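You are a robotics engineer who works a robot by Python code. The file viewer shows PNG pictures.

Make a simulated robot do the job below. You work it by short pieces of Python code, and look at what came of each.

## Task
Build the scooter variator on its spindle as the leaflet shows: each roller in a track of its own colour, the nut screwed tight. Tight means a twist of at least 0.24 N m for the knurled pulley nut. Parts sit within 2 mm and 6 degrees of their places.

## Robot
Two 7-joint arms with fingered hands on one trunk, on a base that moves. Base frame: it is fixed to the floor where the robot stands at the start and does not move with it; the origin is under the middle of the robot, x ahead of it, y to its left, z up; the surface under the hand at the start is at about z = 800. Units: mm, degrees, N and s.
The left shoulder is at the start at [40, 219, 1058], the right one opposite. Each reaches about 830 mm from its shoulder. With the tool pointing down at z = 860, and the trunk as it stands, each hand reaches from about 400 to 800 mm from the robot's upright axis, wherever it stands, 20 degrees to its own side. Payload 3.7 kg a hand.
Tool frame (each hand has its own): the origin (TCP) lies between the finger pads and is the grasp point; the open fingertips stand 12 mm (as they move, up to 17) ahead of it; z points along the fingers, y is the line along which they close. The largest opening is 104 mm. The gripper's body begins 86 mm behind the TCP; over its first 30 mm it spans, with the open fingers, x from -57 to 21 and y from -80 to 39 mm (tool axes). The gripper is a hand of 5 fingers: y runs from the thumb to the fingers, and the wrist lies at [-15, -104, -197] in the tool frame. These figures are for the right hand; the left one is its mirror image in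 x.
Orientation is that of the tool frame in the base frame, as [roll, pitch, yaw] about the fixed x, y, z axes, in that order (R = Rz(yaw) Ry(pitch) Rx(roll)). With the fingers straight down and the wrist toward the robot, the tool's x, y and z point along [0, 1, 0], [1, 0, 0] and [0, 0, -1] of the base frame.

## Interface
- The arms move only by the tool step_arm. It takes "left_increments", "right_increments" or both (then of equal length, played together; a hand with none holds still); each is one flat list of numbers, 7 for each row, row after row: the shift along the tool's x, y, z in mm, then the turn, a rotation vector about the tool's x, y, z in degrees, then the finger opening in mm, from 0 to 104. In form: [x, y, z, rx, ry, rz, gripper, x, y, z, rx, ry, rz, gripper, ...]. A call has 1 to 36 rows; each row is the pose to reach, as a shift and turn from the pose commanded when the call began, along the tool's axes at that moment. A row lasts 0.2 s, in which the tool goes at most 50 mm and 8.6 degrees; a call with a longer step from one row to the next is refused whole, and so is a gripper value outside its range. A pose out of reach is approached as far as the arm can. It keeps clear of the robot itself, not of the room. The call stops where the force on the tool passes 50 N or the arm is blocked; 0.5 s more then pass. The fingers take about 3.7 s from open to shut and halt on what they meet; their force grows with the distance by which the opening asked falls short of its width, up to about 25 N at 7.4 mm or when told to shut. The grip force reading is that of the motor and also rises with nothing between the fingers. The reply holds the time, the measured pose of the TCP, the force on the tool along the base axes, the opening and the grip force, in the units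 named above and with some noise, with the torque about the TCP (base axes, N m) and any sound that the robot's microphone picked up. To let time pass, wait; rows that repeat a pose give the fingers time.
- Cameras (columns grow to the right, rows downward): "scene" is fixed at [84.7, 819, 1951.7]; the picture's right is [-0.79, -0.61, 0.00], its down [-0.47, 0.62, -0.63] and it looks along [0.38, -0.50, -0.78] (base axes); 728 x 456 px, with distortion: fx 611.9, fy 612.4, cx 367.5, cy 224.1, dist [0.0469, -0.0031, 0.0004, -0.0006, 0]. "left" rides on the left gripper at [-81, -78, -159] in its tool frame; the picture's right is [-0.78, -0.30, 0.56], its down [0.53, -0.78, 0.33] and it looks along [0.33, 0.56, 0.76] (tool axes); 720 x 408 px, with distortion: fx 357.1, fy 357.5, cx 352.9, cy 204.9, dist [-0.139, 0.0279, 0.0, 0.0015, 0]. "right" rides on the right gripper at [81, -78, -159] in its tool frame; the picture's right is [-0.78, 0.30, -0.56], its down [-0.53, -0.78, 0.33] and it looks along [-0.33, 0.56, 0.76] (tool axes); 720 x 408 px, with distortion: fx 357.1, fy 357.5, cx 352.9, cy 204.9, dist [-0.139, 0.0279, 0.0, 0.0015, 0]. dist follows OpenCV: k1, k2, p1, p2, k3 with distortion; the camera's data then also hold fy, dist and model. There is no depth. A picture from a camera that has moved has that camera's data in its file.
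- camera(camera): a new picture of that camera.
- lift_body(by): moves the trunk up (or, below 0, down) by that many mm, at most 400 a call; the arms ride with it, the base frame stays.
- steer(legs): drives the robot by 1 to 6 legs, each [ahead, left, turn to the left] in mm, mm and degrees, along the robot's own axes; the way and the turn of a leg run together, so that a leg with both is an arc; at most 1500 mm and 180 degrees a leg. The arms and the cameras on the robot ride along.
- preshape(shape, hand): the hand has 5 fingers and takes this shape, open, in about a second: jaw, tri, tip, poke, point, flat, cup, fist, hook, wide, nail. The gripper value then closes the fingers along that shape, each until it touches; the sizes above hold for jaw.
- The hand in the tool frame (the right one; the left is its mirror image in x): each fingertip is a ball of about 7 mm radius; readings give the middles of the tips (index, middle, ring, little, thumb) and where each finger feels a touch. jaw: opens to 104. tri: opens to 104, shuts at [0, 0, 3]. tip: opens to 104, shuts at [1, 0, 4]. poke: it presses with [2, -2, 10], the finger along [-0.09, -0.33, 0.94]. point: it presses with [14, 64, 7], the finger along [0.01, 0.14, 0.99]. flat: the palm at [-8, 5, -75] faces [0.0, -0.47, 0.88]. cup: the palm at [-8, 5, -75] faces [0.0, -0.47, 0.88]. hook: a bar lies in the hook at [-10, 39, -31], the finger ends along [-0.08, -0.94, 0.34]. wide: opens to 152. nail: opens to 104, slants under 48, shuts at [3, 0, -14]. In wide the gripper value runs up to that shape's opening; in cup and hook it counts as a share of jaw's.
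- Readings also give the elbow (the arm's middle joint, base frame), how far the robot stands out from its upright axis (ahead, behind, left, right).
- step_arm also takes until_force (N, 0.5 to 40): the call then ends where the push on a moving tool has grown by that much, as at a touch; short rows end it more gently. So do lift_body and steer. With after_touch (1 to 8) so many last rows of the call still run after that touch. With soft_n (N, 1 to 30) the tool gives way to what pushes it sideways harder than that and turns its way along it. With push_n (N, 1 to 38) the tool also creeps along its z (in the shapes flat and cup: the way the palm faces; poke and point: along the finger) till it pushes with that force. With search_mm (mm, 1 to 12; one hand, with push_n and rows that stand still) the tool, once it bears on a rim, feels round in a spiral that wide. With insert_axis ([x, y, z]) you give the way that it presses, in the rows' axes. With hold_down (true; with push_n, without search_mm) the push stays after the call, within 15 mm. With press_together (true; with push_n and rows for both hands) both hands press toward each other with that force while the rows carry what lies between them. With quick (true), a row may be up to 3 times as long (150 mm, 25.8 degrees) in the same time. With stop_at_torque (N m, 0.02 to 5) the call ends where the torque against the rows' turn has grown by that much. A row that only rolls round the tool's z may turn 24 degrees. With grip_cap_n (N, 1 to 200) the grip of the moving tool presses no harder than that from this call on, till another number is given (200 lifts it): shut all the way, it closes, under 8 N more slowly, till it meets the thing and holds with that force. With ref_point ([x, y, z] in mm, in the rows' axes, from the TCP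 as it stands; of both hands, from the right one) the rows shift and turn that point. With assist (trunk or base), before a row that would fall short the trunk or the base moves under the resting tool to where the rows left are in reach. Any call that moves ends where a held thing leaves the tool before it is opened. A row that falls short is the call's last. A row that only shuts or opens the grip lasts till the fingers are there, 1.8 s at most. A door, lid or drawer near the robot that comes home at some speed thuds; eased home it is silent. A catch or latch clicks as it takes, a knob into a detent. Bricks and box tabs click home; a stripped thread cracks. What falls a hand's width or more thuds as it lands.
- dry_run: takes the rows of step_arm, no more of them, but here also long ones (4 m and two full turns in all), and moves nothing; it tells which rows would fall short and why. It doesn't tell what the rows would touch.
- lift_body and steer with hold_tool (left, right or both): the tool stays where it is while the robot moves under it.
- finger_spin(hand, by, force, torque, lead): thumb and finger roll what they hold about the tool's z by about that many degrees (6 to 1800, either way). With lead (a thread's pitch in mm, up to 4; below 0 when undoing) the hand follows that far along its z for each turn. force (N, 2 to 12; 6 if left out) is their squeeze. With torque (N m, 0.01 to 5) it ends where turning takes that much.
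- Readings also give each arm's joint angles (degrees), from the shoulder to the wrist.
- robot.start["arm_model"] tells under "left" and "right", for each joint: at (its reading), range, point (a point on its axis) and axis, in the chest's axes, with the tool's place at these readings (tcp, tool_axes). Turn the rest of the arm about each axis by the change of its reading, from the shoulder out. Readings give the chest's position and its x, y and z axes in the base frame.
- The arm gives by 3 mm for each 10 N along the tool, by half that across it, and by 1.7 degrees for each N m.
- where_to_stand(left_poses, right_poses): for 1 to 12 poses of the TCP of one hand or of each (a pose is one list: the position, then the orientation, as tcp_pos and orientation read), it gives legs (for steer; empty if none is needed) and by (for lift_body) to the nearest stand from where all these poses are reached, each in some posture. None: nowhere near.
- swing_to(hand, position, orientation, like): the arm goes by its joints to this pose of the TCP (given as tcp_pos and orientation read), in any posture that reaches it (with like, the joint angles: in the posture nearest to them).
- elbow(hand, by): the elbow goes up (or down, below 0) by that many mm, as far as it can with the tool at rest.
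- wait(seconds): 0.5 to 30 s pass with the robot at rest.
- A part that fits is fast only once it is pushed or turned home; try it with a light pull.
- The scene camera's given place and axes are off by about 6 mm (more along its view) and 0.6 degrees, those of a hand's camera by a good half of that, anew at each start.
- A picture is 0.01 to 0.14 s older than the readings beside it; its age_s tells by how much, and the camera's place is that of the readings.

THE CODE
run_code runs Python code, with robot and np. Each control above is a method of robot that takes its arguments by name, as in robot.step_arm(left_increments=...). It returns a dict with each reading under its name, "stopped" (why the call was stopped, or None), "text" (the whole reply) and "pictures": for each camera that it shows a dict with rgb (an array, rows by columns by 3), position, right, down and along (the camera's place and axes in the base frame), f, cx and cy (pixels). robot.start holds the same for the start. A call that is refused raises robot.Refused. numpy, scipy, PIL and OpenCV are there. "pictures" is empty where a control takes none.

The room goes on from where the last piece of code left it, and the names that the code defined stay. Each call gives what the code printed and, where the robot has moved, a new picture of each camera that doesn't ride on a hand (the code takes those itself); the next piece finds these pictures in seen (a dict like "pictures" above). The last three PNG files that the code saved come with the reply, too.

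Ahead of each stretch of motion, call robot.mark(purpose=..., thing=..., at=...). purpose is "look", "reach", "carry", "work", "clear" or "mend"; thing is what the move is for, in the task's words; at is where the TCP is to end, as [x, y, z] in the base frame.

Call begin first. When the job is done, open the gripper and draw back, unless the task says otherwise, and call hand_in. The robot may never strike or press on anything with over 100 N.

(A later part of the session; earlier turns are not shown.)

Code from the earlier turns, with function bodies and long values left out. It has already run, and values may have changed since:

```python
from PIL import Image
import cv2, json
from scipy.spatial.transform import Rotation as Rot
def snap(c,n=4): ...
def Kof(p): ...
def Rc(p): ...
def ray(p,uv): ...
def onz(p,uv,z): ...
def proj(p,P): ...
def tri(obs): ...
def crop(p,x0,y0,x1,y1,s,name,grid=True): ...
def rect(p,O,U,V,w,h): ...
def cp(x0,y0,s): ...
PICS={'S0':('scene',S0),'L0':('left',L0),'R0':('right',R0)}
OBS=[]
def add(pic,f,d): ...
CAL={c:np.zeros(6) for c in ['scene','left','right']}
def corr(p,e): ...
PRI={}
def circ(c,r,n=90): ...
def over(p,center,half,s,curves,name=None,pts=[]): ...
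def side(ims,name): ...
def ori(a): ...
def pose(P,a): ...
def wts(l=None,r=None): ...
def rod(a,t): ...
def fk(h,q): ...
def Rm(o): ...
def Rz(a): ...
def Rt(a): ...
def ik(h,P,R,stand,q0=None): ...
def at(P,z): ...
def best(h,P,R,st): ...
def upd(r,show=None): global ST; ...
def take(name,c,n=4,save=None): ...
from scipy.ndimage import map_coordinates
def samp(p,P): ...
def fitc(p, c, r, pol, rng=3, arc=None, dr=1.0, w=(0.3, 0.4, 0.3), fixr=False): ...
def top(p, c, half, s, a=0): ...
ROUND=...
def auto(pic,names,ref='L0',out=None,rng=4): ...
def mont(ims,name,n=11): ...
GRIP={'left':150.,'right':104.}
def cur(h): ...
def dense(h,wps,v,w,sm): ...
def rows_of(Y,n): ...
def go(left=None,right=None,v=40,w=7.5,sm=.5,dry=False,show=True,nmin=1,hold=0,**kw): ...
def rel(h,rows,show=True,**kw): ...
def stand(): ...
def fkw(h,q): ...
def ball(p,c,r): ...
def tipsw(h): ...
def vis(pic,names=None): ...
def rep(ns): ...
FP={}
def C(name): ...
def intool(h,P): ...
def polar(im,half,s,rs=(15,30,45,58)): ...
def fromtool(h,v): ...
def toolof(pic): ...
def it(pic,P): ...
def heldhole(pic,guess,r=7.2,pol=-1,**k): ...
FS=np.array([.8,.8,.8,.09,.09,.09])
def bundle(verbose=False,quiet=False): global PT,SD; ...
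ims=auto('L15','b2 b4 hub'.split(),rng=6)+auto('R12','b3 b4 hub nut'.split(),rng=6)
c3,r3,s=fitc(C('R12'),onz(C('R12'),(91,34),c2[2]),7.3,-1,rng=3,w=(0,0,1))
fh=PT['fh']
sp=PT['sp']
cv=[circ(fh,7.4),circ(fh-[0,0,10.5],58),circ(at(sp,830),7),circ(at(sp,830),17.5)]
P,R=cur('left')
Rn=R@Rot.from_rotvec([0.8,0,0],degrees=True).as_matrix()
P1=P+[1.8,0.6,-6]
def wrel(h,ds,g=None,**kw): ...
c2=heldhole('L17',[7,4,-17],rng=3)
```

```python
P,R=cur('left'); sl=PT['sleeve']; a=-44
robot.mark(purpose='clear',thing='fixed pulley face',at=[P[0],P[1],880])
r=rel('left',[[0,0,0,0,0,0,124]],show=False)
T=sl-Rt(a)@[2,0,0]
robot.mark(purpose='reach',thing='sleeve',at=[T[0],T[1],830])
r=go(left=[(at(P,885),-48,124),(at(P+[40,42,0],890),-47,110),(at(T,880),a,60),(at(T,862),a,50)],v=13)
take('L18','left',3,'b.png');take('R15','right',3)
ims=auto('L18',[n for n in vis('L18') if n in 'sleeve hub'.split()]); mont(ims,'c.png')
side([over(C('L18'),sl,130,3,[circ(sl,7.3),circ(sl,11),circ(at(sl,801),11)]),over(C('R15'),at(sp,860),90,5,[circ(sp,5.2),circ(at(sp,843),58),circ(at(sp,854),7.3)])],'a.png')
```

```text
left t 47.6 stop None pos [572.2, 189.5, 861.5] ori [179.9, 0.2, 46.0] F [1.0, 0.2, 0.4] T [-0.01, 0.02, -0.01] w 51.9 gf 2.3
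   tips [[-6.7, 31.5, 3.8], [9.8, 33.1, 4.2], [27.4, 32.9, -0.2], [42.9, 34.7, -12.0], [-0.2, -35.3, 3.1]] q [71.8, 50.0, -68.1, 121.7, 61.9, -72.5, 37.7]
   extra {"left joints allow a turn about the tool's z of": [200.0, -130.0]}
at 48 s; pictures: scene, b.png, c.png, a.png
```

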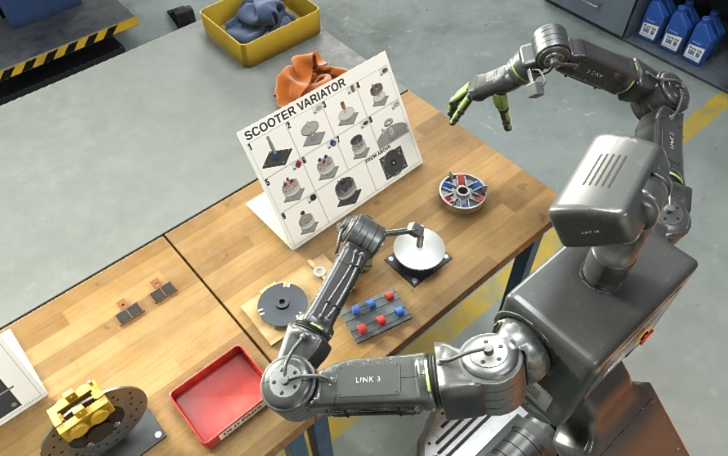

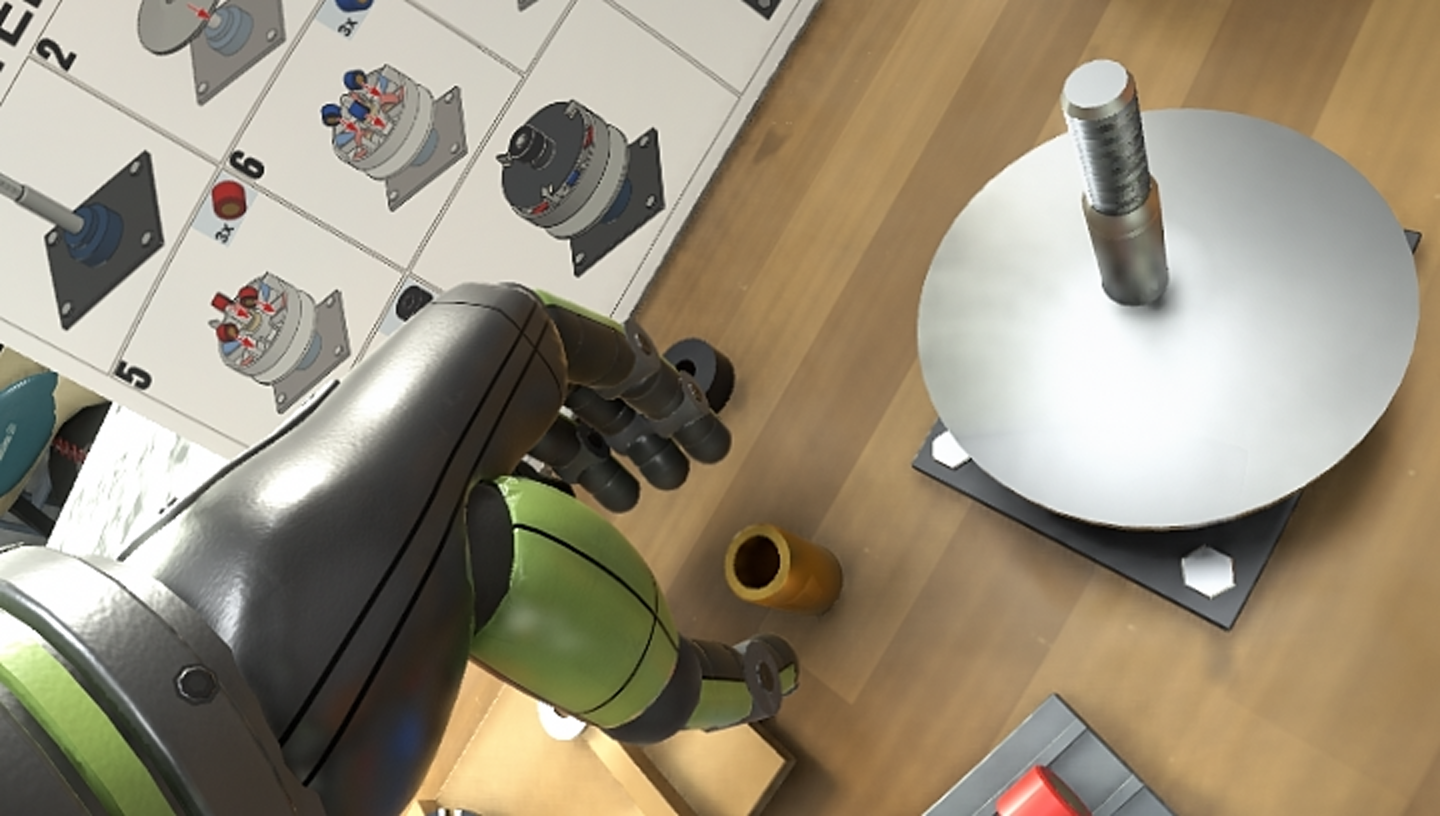

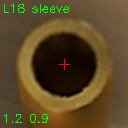

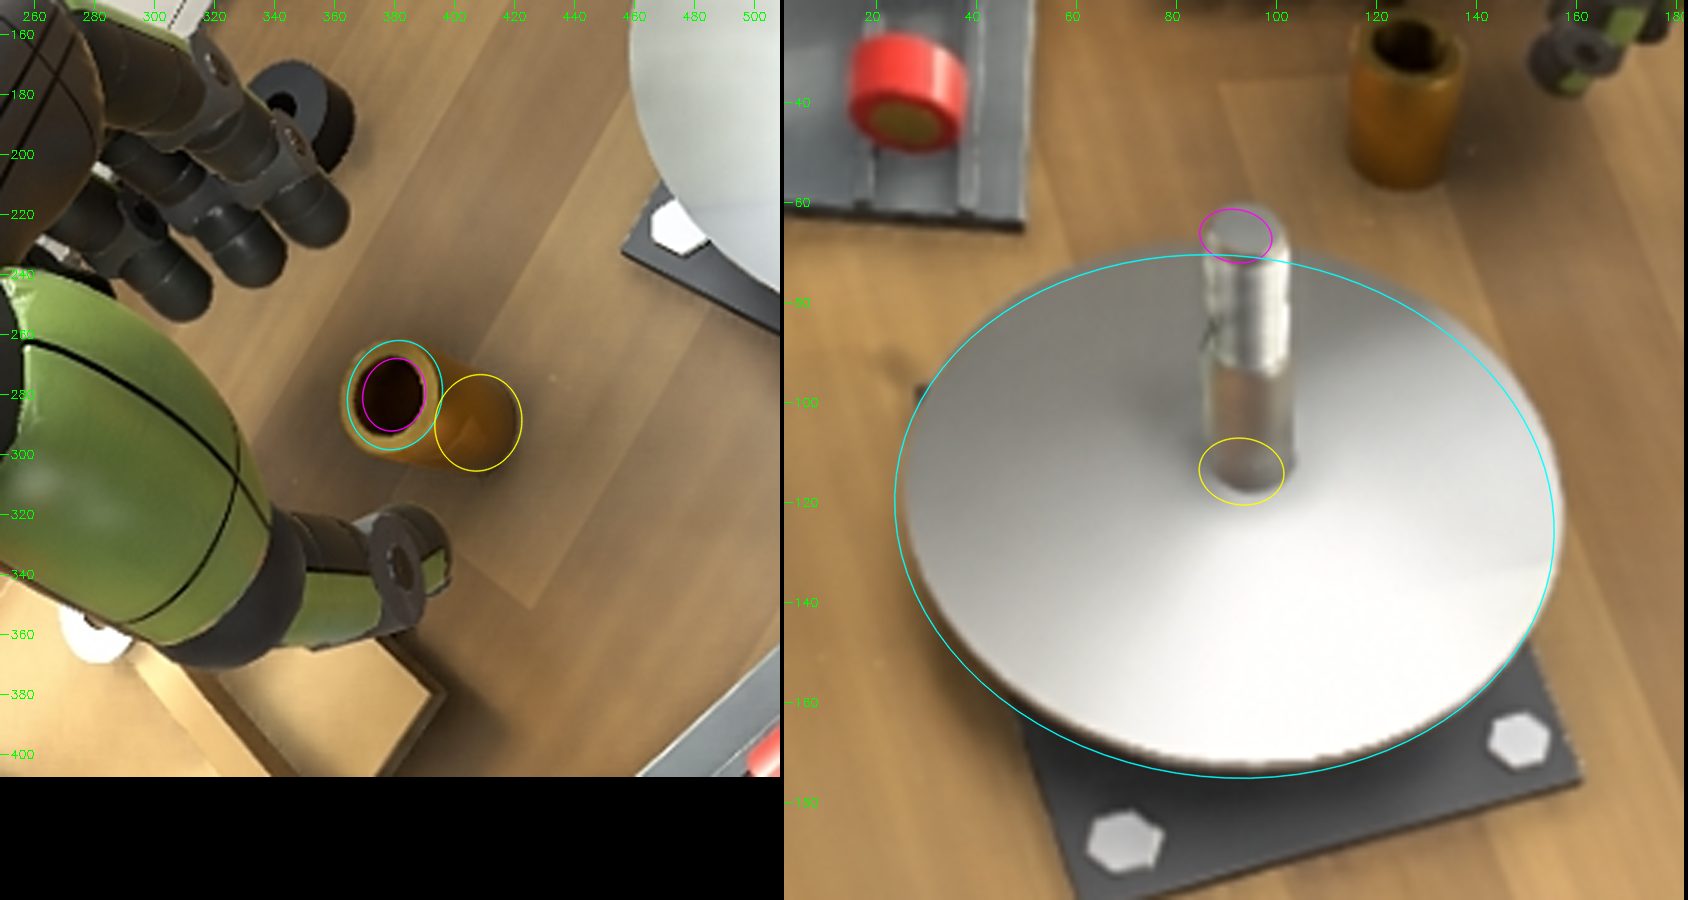

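```python
ims=auto('L18',['sp','b2','tFR'],'L1',rng=4)+auto('R15','b3 b4 hub sleeve'.split())
add('L18',cp(0,0,2),dict(pNL=(1228,623),pNR=(1421,232)))
mont(ims,'c.png')
bundle(); rep('sp sleeve b2 pNL'); sp=PT['sp']; sl=PT['sleeve']
def fitring(p,c,r,pol,w,arc=None,zr=4):
    t=np.radians(np.arange(0,360,4) if arc is None else arc); U=np.stack([np.cos(t),np.sin(t),0*t],1); g=p['rgb'].astype(np.float32)@np.float32(w)
    sm=lambda P:(lambda q:map_coordinates(g,[q[:,1],q[:,0]],order=1,mode='nearest'))(proj(p,P))
    zs=np.arange(-zr,zr,.1); sc=[pol*np.mean(np.tanh((sm(c+[0,0,z]+U*(r-.6))-sm(c+[0,0,z]+U*(r+.6)))/80)) for z in zs]
    return c[2]+zs[np.argmax(sc)],max(sc)
print('rim z',fitring(C('L18'),at(sp,845),58,1,(-.7,0,1.2)),fitring(C('R15'),at(sp,845),58,1,(-.7,0,1.2)))
print('rim z on bench',fitring(C('L4'),at(PT['fixed2'],814),58,1,(-.7,0,1.2)),PT['fixed2'])
print('sleeve in tool',intool('left',sl),FP['L18'])
tl=tipsw('left')
side([over(C('L18'),tl[0],50,7,[ball(C('L18'),t,6.3) for t in tl]),over(C('R12'),at(sp,830),30,10,[circ(at(sp,830),7),circ(at(sp,830),17)]),over(C('L0'),at(sp,830),25,10,[circ(at(sp,830),7),circ(at(sp,830),17)])],'a.png')
```

```text
scene [-1.2  -1.4  11.35 -0.08  0.15  0.8 ] [2.99 3.09 2.88 0.13 0.12 0.11]
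left [-1.78 -1.65 -4.39 -0.17 -0.47  0.11] [1.21 1.09 1.63 0.11 0.1  0.11]
right [-0.91  2.32  6.09 -0.09  0.04 -0.21] [1.28 1.16 1.73 0.11 0.13 0.11]
sp [490.5  97.9 923.3] [('R0', 0.1, 0.1), ('L0', -0.1, -0.1), ('S0', 0.1, -0.1), ('R1', -0.1, -0.3), ('R3', -0.1, -0.2), ('L18', 0.7, -0.1)]
sleeve [573.8 192.2 839.7] [('R0', 0.1, 0.0), ('L0', -0.2, -0.1), ('S0', 0.0, 0.1), ('L1', -0.1, -0.1), ('R1', 0.0, 0.1), ('R3', -0.0, -0.1), ('L18', 0.4, -0.0), ('R15', -0.0, -0.1)]
b2 [462.1 154.4 810.7] [('R0', -0.1, -0.2), ('L0', -0.1, -0.1), ('L1', 0.0, 0.1), ('R1', -0.1, 0.0), ('R3', -0.0, 0.1), ('L15', 0.3, -0.0), ('L18', -0.2, -0.3)]
pNL [454.3 166.  806.1] [('L15', -0.6, -0.3), ('R0', 0.4, 0.5), ('L0', 0.2, -0.1), ('L18', 0.2, 1.6)]
rim z (np.float64(845.8), np.float32(0.5982424)) (np.float64(846.4), np.float32(0.4396594))
rim z on bench (np.float64(816.0), np.float32(0.55891746)) [774.58515002 326.28161423 826.29455612]
sleeve in tool [ 3.13617693 -0.78184576 21.79313785] [ 0.57534971 -0.07202649  0.00112119  0.06131784  0.00368206  0.08530158]
at 48 s; pictures: c.png, a.png
```

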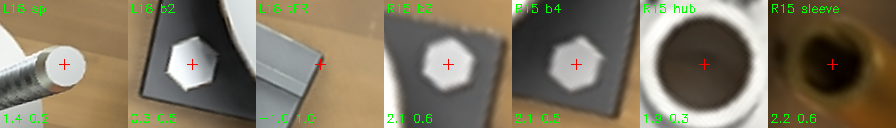

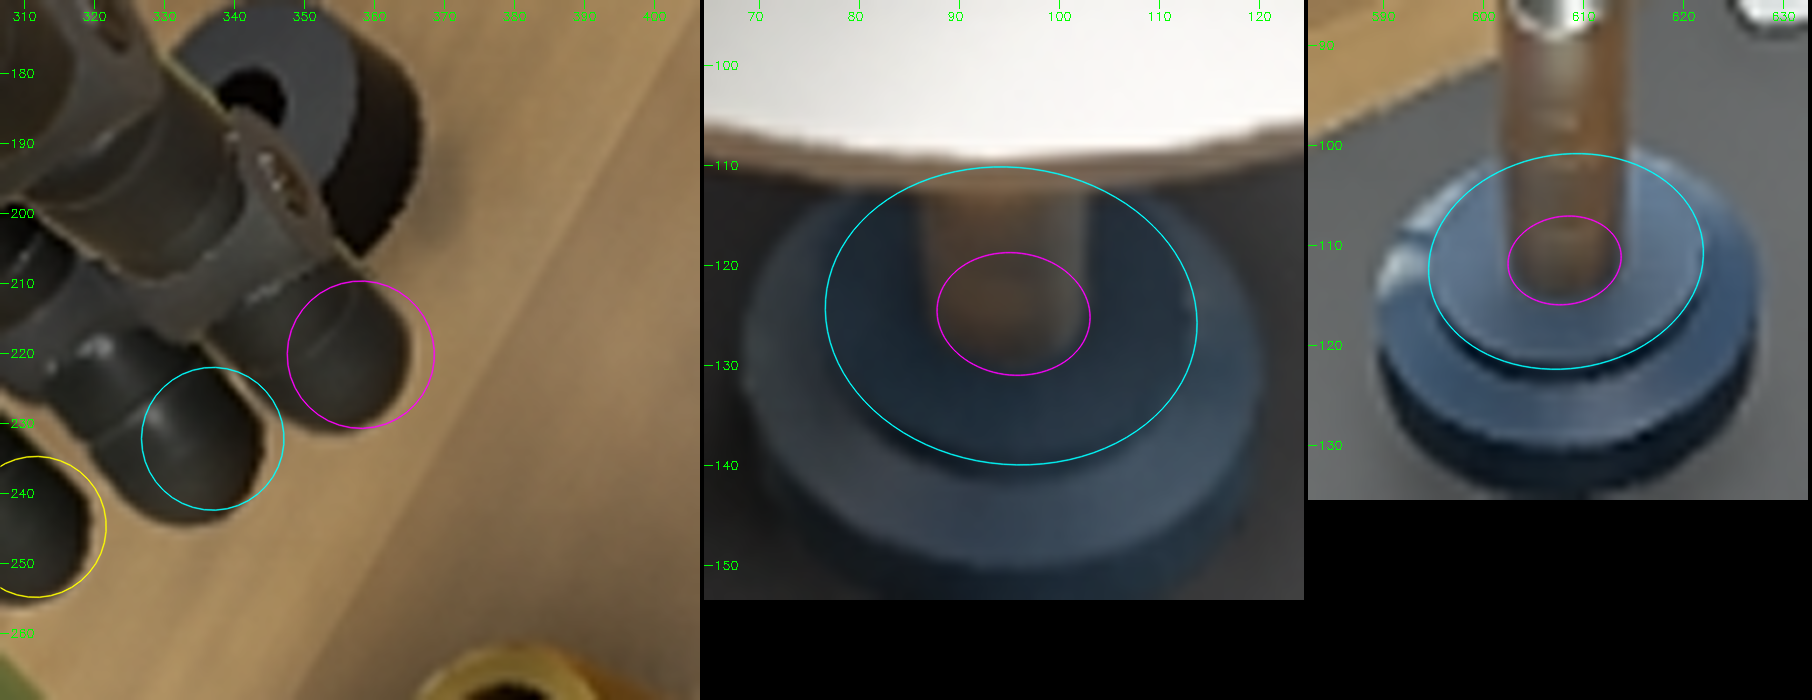

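```python
P,R=cur('left'); T=P+R@[-0.7,-0.5,0]
robot.mark(purpose='reach',thing='sleeve',at=[T[0],T[1],829])
r=go(left=[(at(T,829),-44,38)],v=16)
take('L19','left',1); c2,r2,s=fitc(C('L19'),sl,7.4,-1,rng=6);print(c2,r2,s,intool('left',c2))
assert np.linalg.norm(c2-sl)<4 and s>.25
r=rel('left',[[0,0,0,0,0,0,12]],grip_cap_n=12)
take('L20','left',3);take('R16','right',3)
c2,r2,s=fitc(C('L20'),sl,7.4,-1,rng=6);print(c2,r2,s,intool('left',c2))
cv=[circ(c2,7.4),circ(c2,11),circ(c2-[0,0,37.5],11)]
side([over(C('L20'),c2,70,6,cv),over(C('R16'),at(sl,825),45,8,cv)],'a.png')
```

```text
left t 48.8 stop None pos [572.0, 190.0, 828.7] ori [179.9, 0.2, 46.0] F [0.2, 0.0, -0.1] T [0.04, 0.02, 0.02] w 38.0 gf 0.1
   tips [[-5.9, 26.4, 4.6], [11.7, 26.2, 3.7], [27.8, 26.0, 0.1], [43.6, 28.6, -11.8], [0.6, -26.2, 3.3]] q [67.6, 50.2, -69.9, 121.5, 57.1, -69.2, 38.1]
   extra {"left joints allow a turn about the tool's z of": [200.0, -130.0]}
[571.83521429 192.502572   839.69471624] 7.8173010496536675 0.5943138675809125 [  1.64734088  -1.83776714 -11.00375782]
left t 49.9 stop None pos [572.0, 190.1, 828.5] ori [179.9, 0.2, 46.0] F [0.4, -0.1, 0.3] T [-0.02, 0.0, -0.02] w 19.7 gf 7.9
   tips [[-5.9, 15.4, 2.5], [11.0, 16.8, 3.6], [27.7, 12.7, 1.2], [43.4, 14.1, -11.3], [-1.1, -14.5, 1.5]] q [67.6, 50.2, -69.9, 121.6, 57.1, -69.2, 38.1]
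   extra {'left_mean force': [-0.01, 0.25, 0.05], 'left_touch': [[-2.9, 11.0, 2.8], [9.5, 12.1, 4.8], None, None, [2.4, -9.5, 3.6]], 'right_mean force': [0.11, 0.2, 0.03], "left joints allow a turn about the tool's z of": [200.0, -130.0]}
[574.4462856  191.42616627 839.69471624] 7.58307583235378 0.4940523696370618 [  2.61420393   0.85803132 -11.20242929]
at 50 s; pictures: scene, a.png
```

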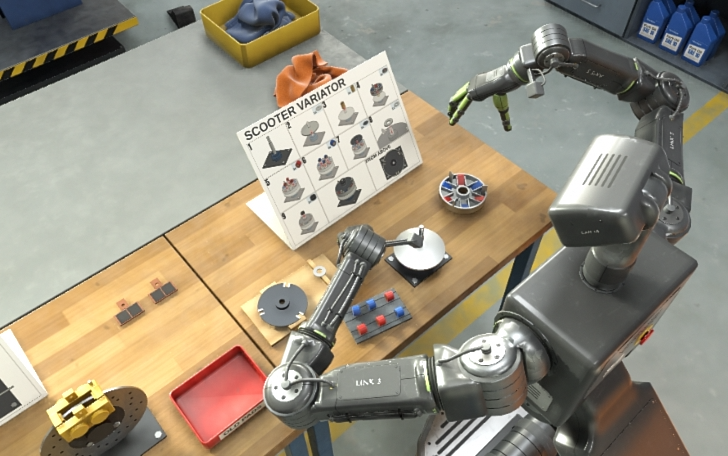

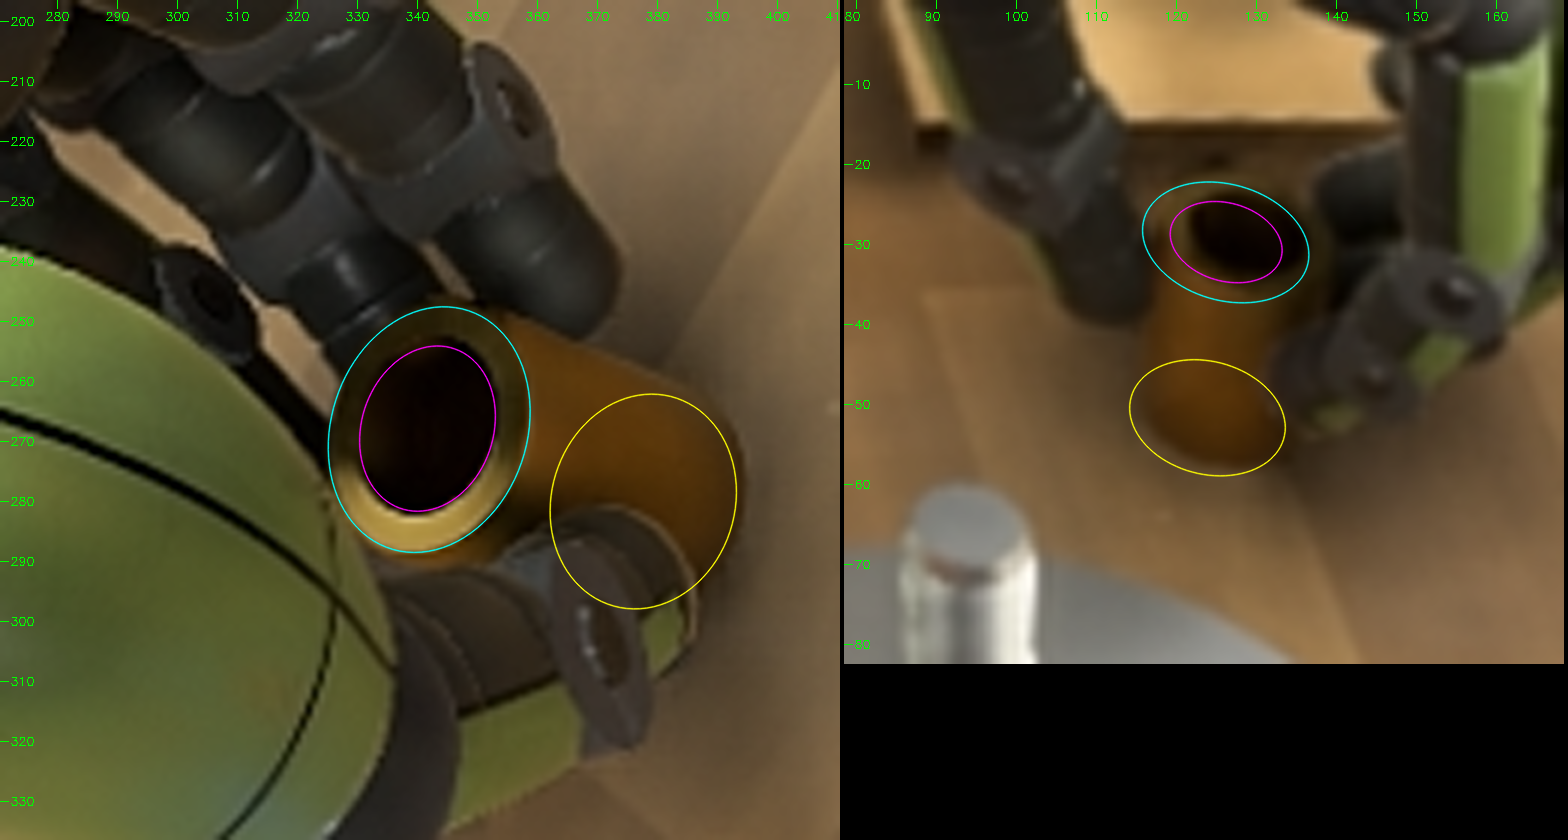

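```python
a=-46; T=at(sp,957)-Rt(a)@[2.9,1.2,0]
robot.mark(purpose='carry',thing='sleeve',at=[T[0],T[1],883])
P,R=cur('left')
r=go(left=[(at(P,880),-44),(at(.6*P+.4*T,966),-45),(at(T,970),a),(T,a)],v=26)
take('L21','left',3);take('R17','right',3)
c2=heldhole('L21',[2.6,.9,-11.2],7.4,rng=4)
cv=[circ(c2,7.4),circ(c2,11.2),circ(c2-[0,0,37.5],11.2),circ(sp,5)]
side([over(C('L21'),c2-[0,0,20],70,6,cv),over(C('R17'),(93,45),45,9,cv)],'a.png')
Image.fromarray(cv2.resize(PICS['L21'][1]['rgb'],None,fx=2,fy=2,interpolation=cv2.INTER_CUBIC)).save('b.png')
```

```text
left t 52.5 stop None pos [487.1, 94.8, 956.7] ori [-180.0, -0.4, 44.2] F [0.5, -0.3, -1.7] T [0.0, 0.03, 0.02] w 16.7 gf 12.3
   tips [[-6.0, 13.9, 4.8], [11.0, 16.8, 3.6], [28.7, 11.0, 0.8], [41.8, 12.9, -11.7], [-0.1, -13.7, 3.3]] q [87.0, 28.7, -66.5, 125.4, 68.0, -91.2, 57.7]
   extra {'left_touch': [[-3.0, 11.1, 3.2], [9.7, 13.7, 4.3], None, None, [1.6, -8.7, 3.0]], "left joints allow a turn about the tool's z of": [210.0, -150.0]}
hole [494.2  96.5 965.8] tool [  5.3   3.1 -11.2] r 7.8 s 0.45 px [341.2 268. ]
at 53 s; pictures: scene, a.png, b.png
```

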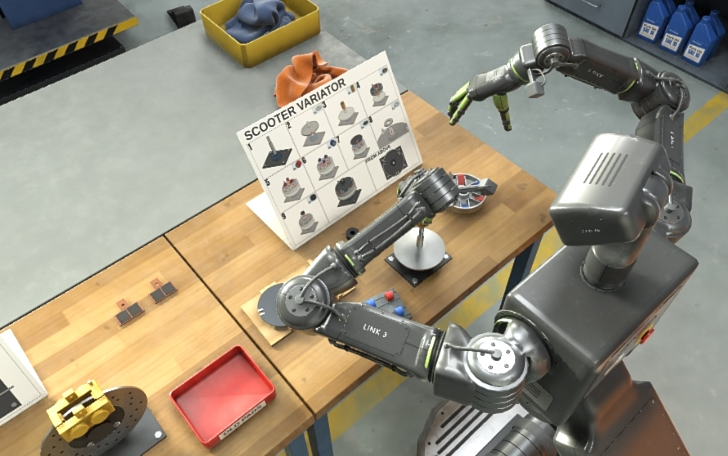

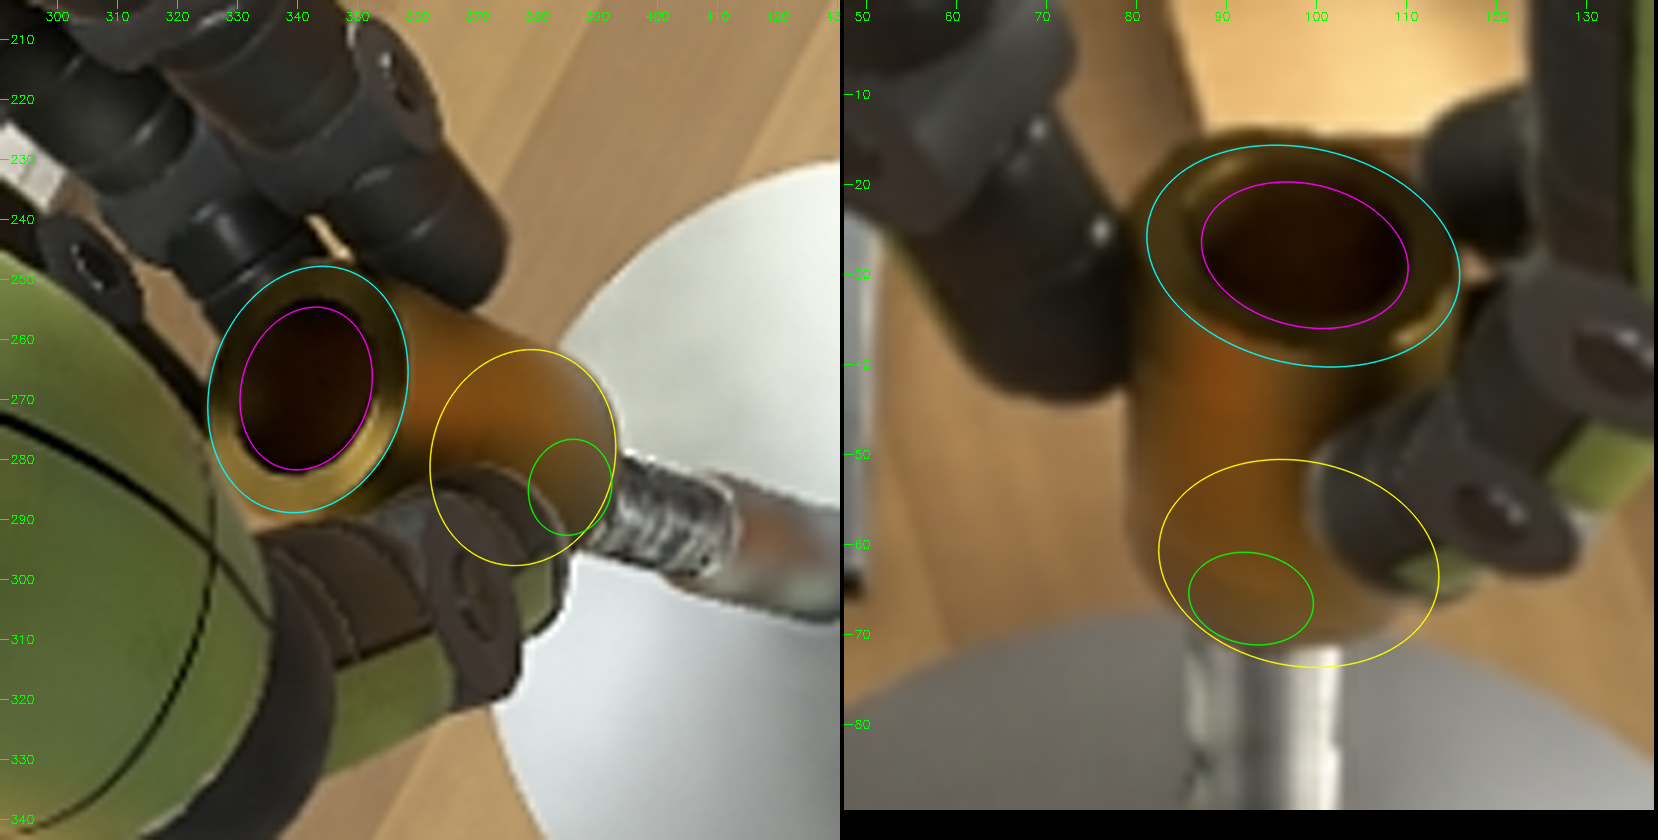

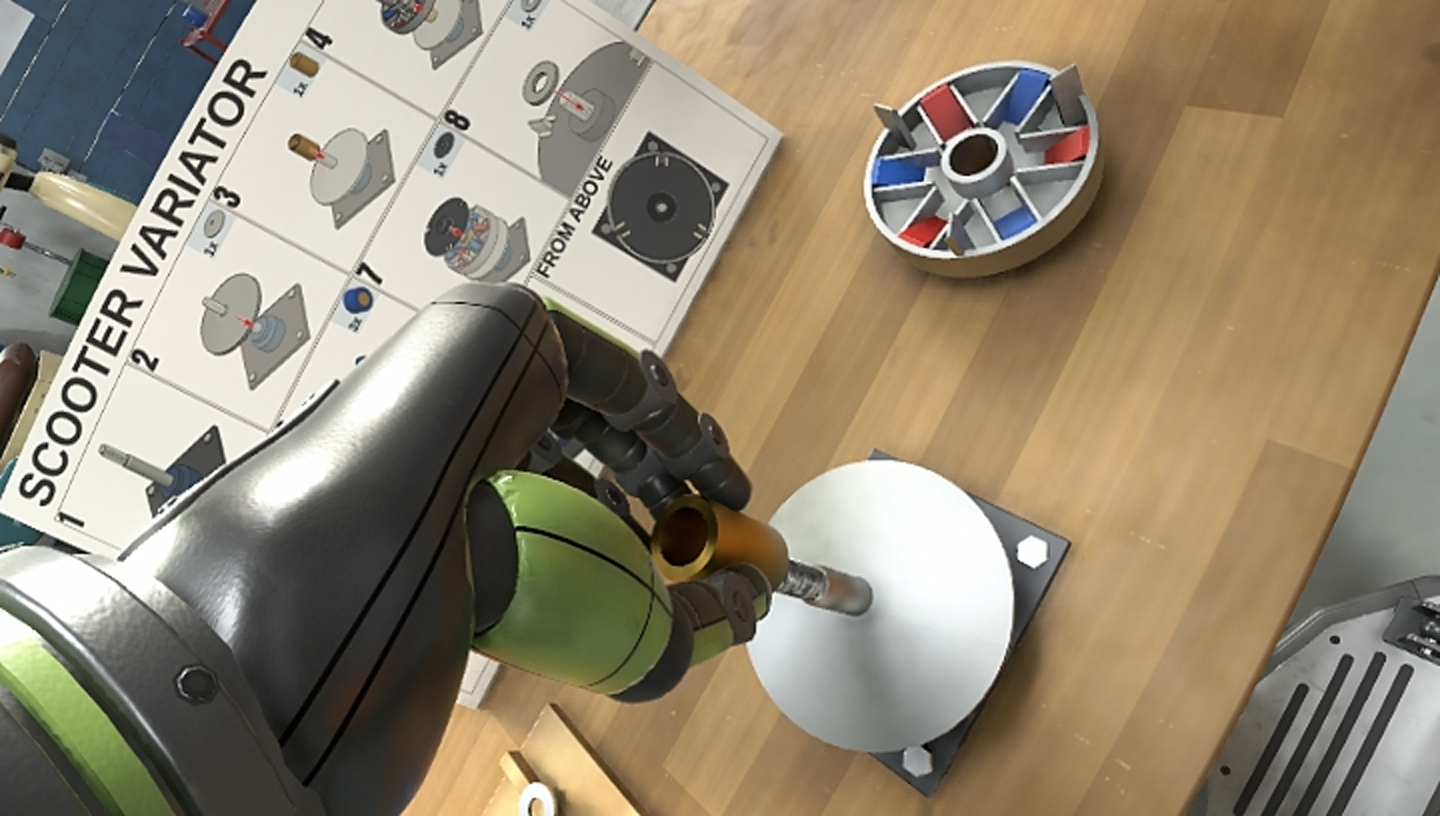

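```python
TOOL={}
def take(name,c,n=3,save=None):
    PICS[name]=(c,snap(c,n))
    if c!='scene': TOOL[name]=cur(c)
    if save: full(name,save)
def full(name,save): Image.fromarray(cv2.resize(PICS[name][1]['rgb'],None,fx=2,fy=2,interpolation=cv2.INTER_CUBIC)).save(save)
TOOL['L21']=cur('left');TOOL['R17']=cur('right')
def toolof(pic): return TOOL[pic]
for k in ('L21','R17'): print(it(k,PICS[k][1]['position']))
ims=auto('L21','b2 b4 hub'.split(),rng=5)+auto('R17','b3 b4 hub'.split());mont(ims,'c.png')
c3,r3,s=fitc(C('R17'),c2,7.4,-1,rng=3,w=(1,1,0));print(c3,r3,s)
OBS.append(('L21','sh',proj(C('L21'),c2)[0]));OBS.append(('R17','sh',proj(C('R17'),c3)[0]))
bundle(); rep('sh sp'); c2=PT['sh']; sp=PT['sp']
cv=[circ(c2,7.4),circ(c2,11.3),circ(c2-[0,0,38],11.3),circ(sp,5),circ(at(sp,890),7)]
side([over(C('L21'),c2-[0,0,30],70,7,cv),over(C('R17'),(93,55),50,8,cv)],'a.png')
```

```text
[ -81.45728298  -77.76808357 -157.17250468]
[  81.12198188  -78.03583067 -158.83753709]
[494.56636039  97.63187279 965.79961372] 7.835036385021876 0.511304557441435
scene [-1.02 -1.4  12.07 -0.07  0.13  0.79] [2.97 3.09 2.78 0.13 0.12 0.11]
left [-1.9  -1.82 -4.37 -0.17 -0.45  0.08] [1.2  1.05 1.61 0.11 0.1  0.1 ]
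right [-1.02  2.3   6.23 -0.06  0.05 -0.23] [1.25 1.13 1.71 0.11 0.13 0.1 ]
sh [492.9  95.9 967.1] [('L21', -0.2, 0.0), ('R17', -0.1, 0.1)]
sp [490.7  98.  923.5] [('R0', 0.1, 0.0), ('L0', -0.1, -0.1), ('S0', 0.1, -0.1), ('R1', -0.1, -0.3), ('R3', -0.1, -0.2), ('L18', 0.8, -0.1)]
at 53 s; pictures: c.png, a.png
```

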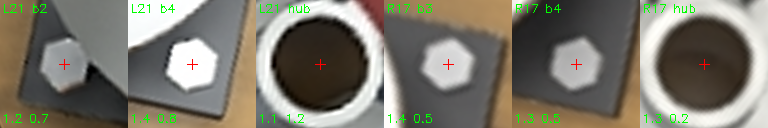

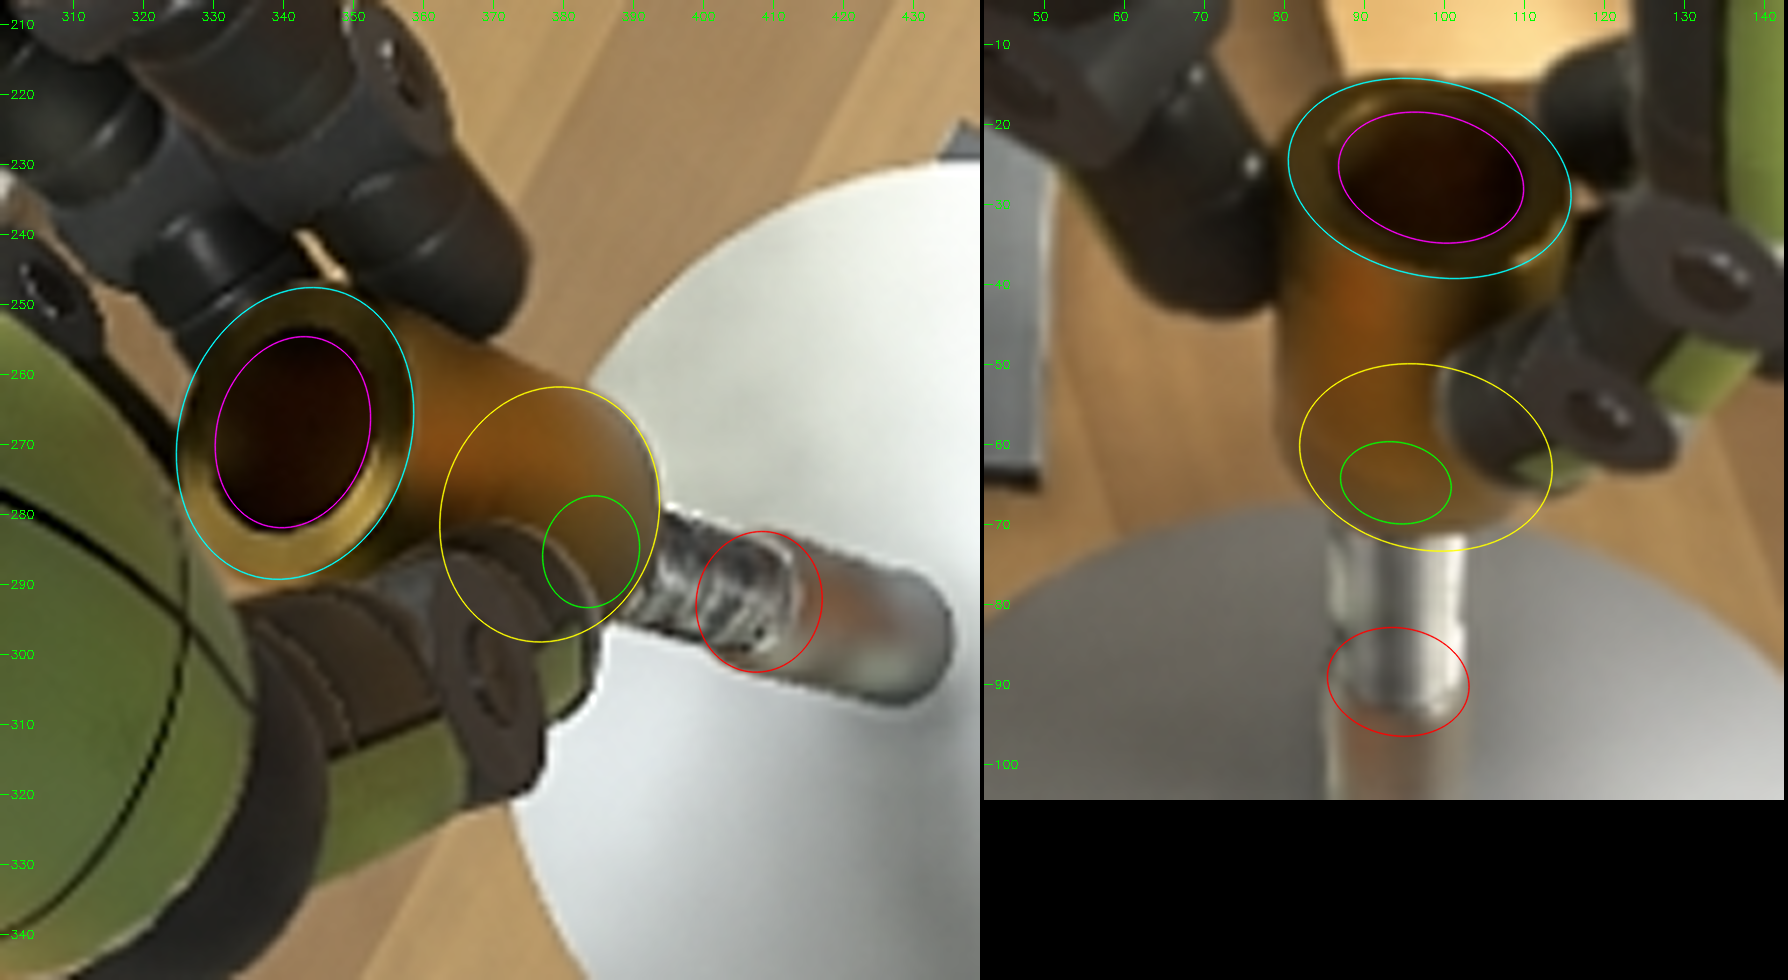

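```python
P,R=cur('left'); B=np.array([490.7,95.8,931]); Q=Rot.from_rotvec([0,-3.2,0],degrees=True).as_matrix()
P1=at(sp,928)+Q@(P-B); Rn=Q@R
r=go(left=[(P1,Rn),(P1-[0,0,2],Rn),(P1-[0,0,30],Rn)],v=5,w=2,until_force=2.5)
take('L22','left',3);take('R18','right',3)
auto('L22','b4 hub'.split(),rng=5);auto('R18','b3 b4 hub'.split())
c2=heldhole('L22',it('L21',PT['sh']),7.4,rng=4)
c3,r3,s=fitc(C('R18'),c2,7.4,-1,rng=3,w=(1,1,0));print(c3,r3,s)
OBS.append(('L22','sh2',proj(C('L22'),c2)[0]));OBS.append(('R18','sh2',proj(C('R18'),c3)[0]))
bundle(quiet=True); rep('sh2 sp'); c2=PT['sh2']
cv=[circ(c2,7.4),circ(c2,11.3),circ(c2-[0,0,36],11.3),circ(at(sp,890),7)]
side([over(C('L22'),c2-[0,0,30],70,7,cv),over(C('R18'),(93,75),50,8,cv)],'a.png')
```

```text
left t 55.0 stop None pos [485.4, 98.0, 923.3] ori [178.0, -2.4, 44.3] F [0.4, 0.5, -1.7] T [0.02, 0.0, -0.01] w 16.2 gf 12.3
   tips [[-6.0, 13.9, 4.8], [11.0, 16.8, 3.6], [28.7, 11.0, 0.8], [41.8, 12.9, -11.7], [-1.3, -15.4, 2.8]] q [83.3, 29.9, -70.2, 129.5, 60.0, -89.9, 59.5]
   extra {'left_touch': [[-3.9, 10.9, 4.0], [8.4, 12.0, 4.1], None, None, [1.2, -9.4, 2.9]], "left joints allow a turn about the tool's z of": [220.0, -140.0]}
hole [489.4 100.5 933.9] tool [  5.    1.4 -10.4] r 7.0 s 0.29 px [341.8 271.6]
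[493.62538148 102.35860598 933.93443471] 7.768923613798662 0.5178491134504123
sh2 [493.1 101.5 932.3] [('L22', -1.2, 0.2), ('R18', -0.4, 0.8)]
sp [490.6  98.  923.4] [('R0', 0.1, -0.0), ('L0', -0.1, -0.1), ('S0', 0.1, -0.0), ('R1', -0.1, -0.3), ('R3', -0.1, -0.2), ('L18', 0.9, -0.1)]
at 55 s; pictures: scene, a.png
```

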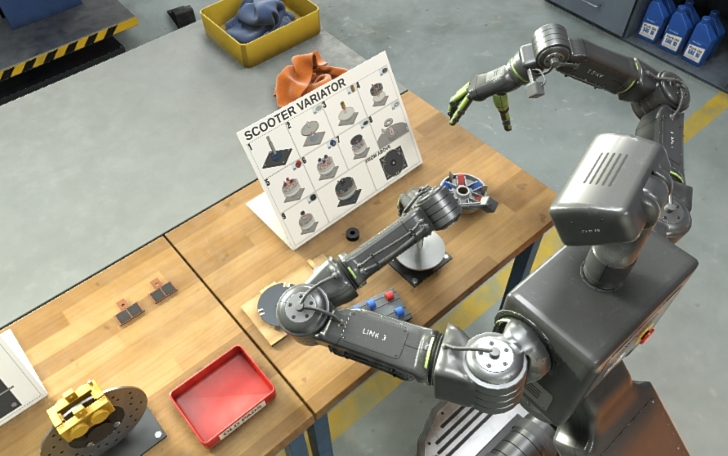

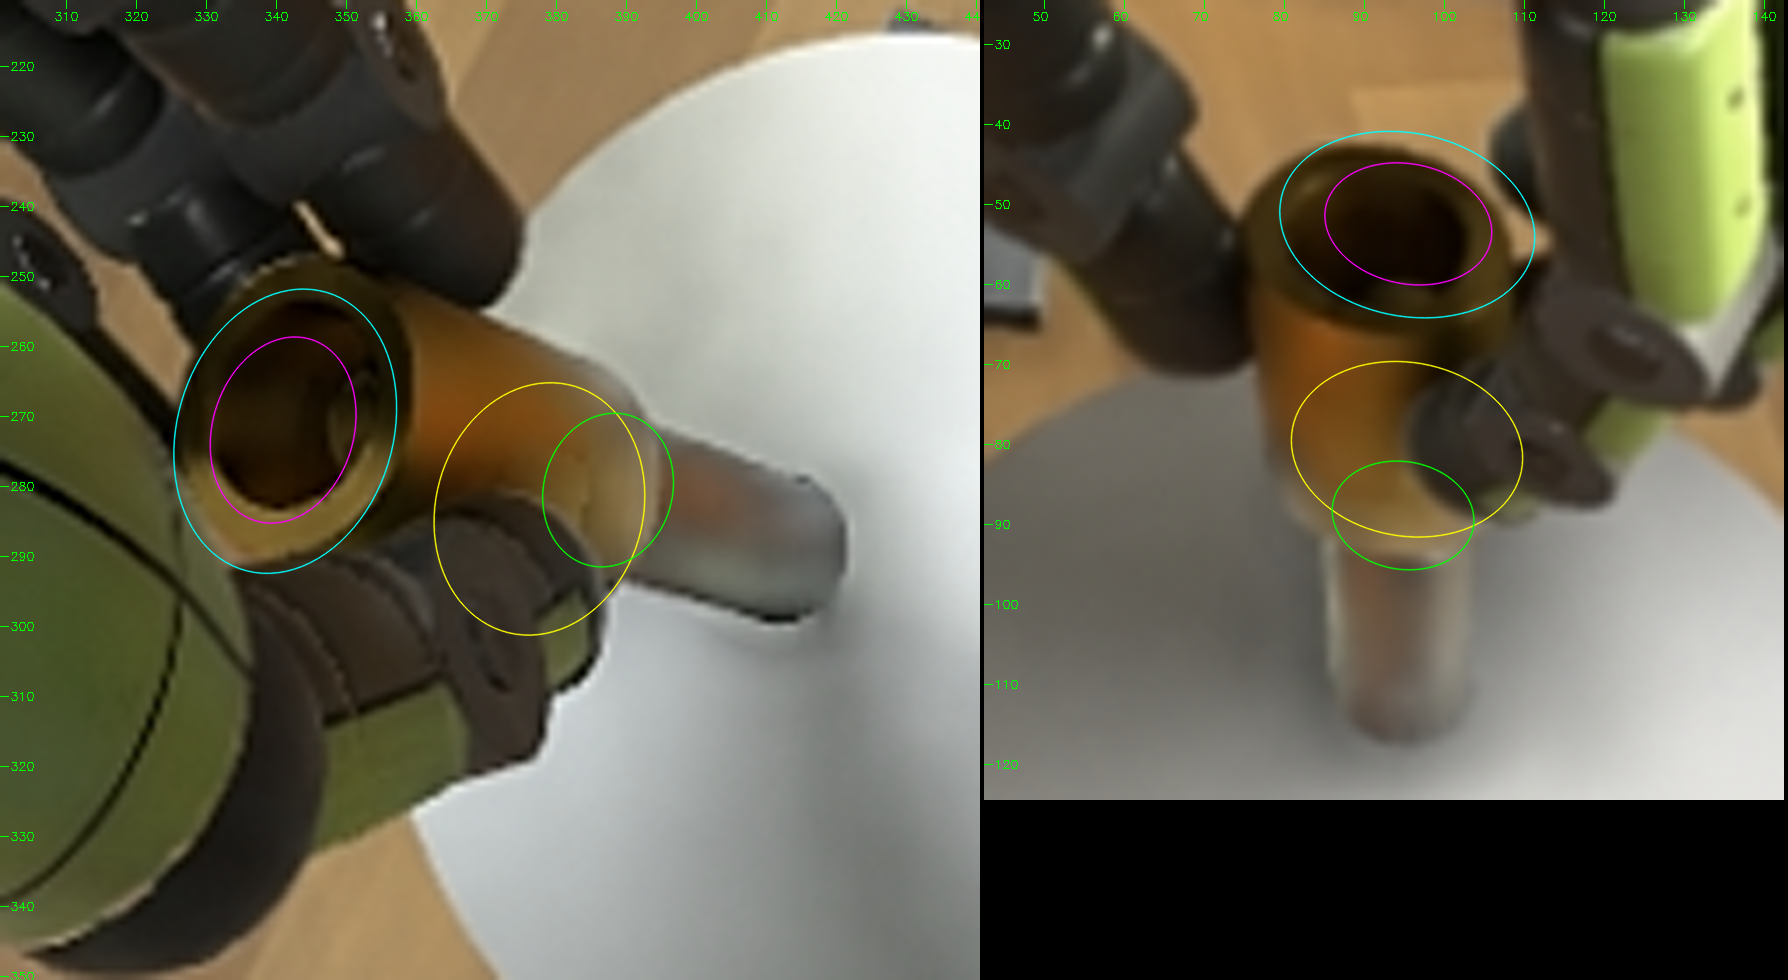

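```python
OBS[:]=[o for o in OBS if o[1]!='sh2']
r=wrel('left',[[.9,-.2,-z] for z in [1.5,4,8,13,18,23,28,33,37,40,42,44,46]],until_force=4)
take('L23','left',3);take('R19','right',3)
auto('R19','b3 b4 hub'.split());bundle(quiet=True)
cv=[circ(at(sp,892.5),11.3),circ(at(sp,856.5),11.3)]
side([over(C('L23'),at(sp,880),70,7,cv),over(C('R19'),(93,90),50,8,cv)],'a.png')
```

```text
left t 58.1 stop stopped in row 13 (left hand): the force on the tool changed by as much as was asked; the commanded pose now lies on the row's line, as far along as the tool got pos [486.0, 97.1, 880.5] ori [178.1, -2.5, 44.3] F [-0.5, -0.7, 0.0] T [-0.03, 0.0, -0.01] w 17.3 gf 12.2
   tips [[-6.0, 13.9, 4.8], [11.0, 16.8, 3.6], [28.7, 11.0, 0.8], [41.8, 12.9, -11.7], [0.3, -14.3, 2.4]] q [79.3, 31.0, -75.3, 130.4, 53.2, -86.3, 60.4]
   extra {'left_touch': [[-3.1, 10.6, 4.3], [9.0, 11.6, 4.0], None, None, [1.5, -10.2, 2.6]], "left joints allow a turn about the tool's z of": [220.0, -110.0], 'stopped in row 13 (left hand)': "the force on the tool changed by as much as was asked; the commanded pose now lies on the row's line, as far along as the tool got"}
at 58 s; pictures: scene, a.png
```

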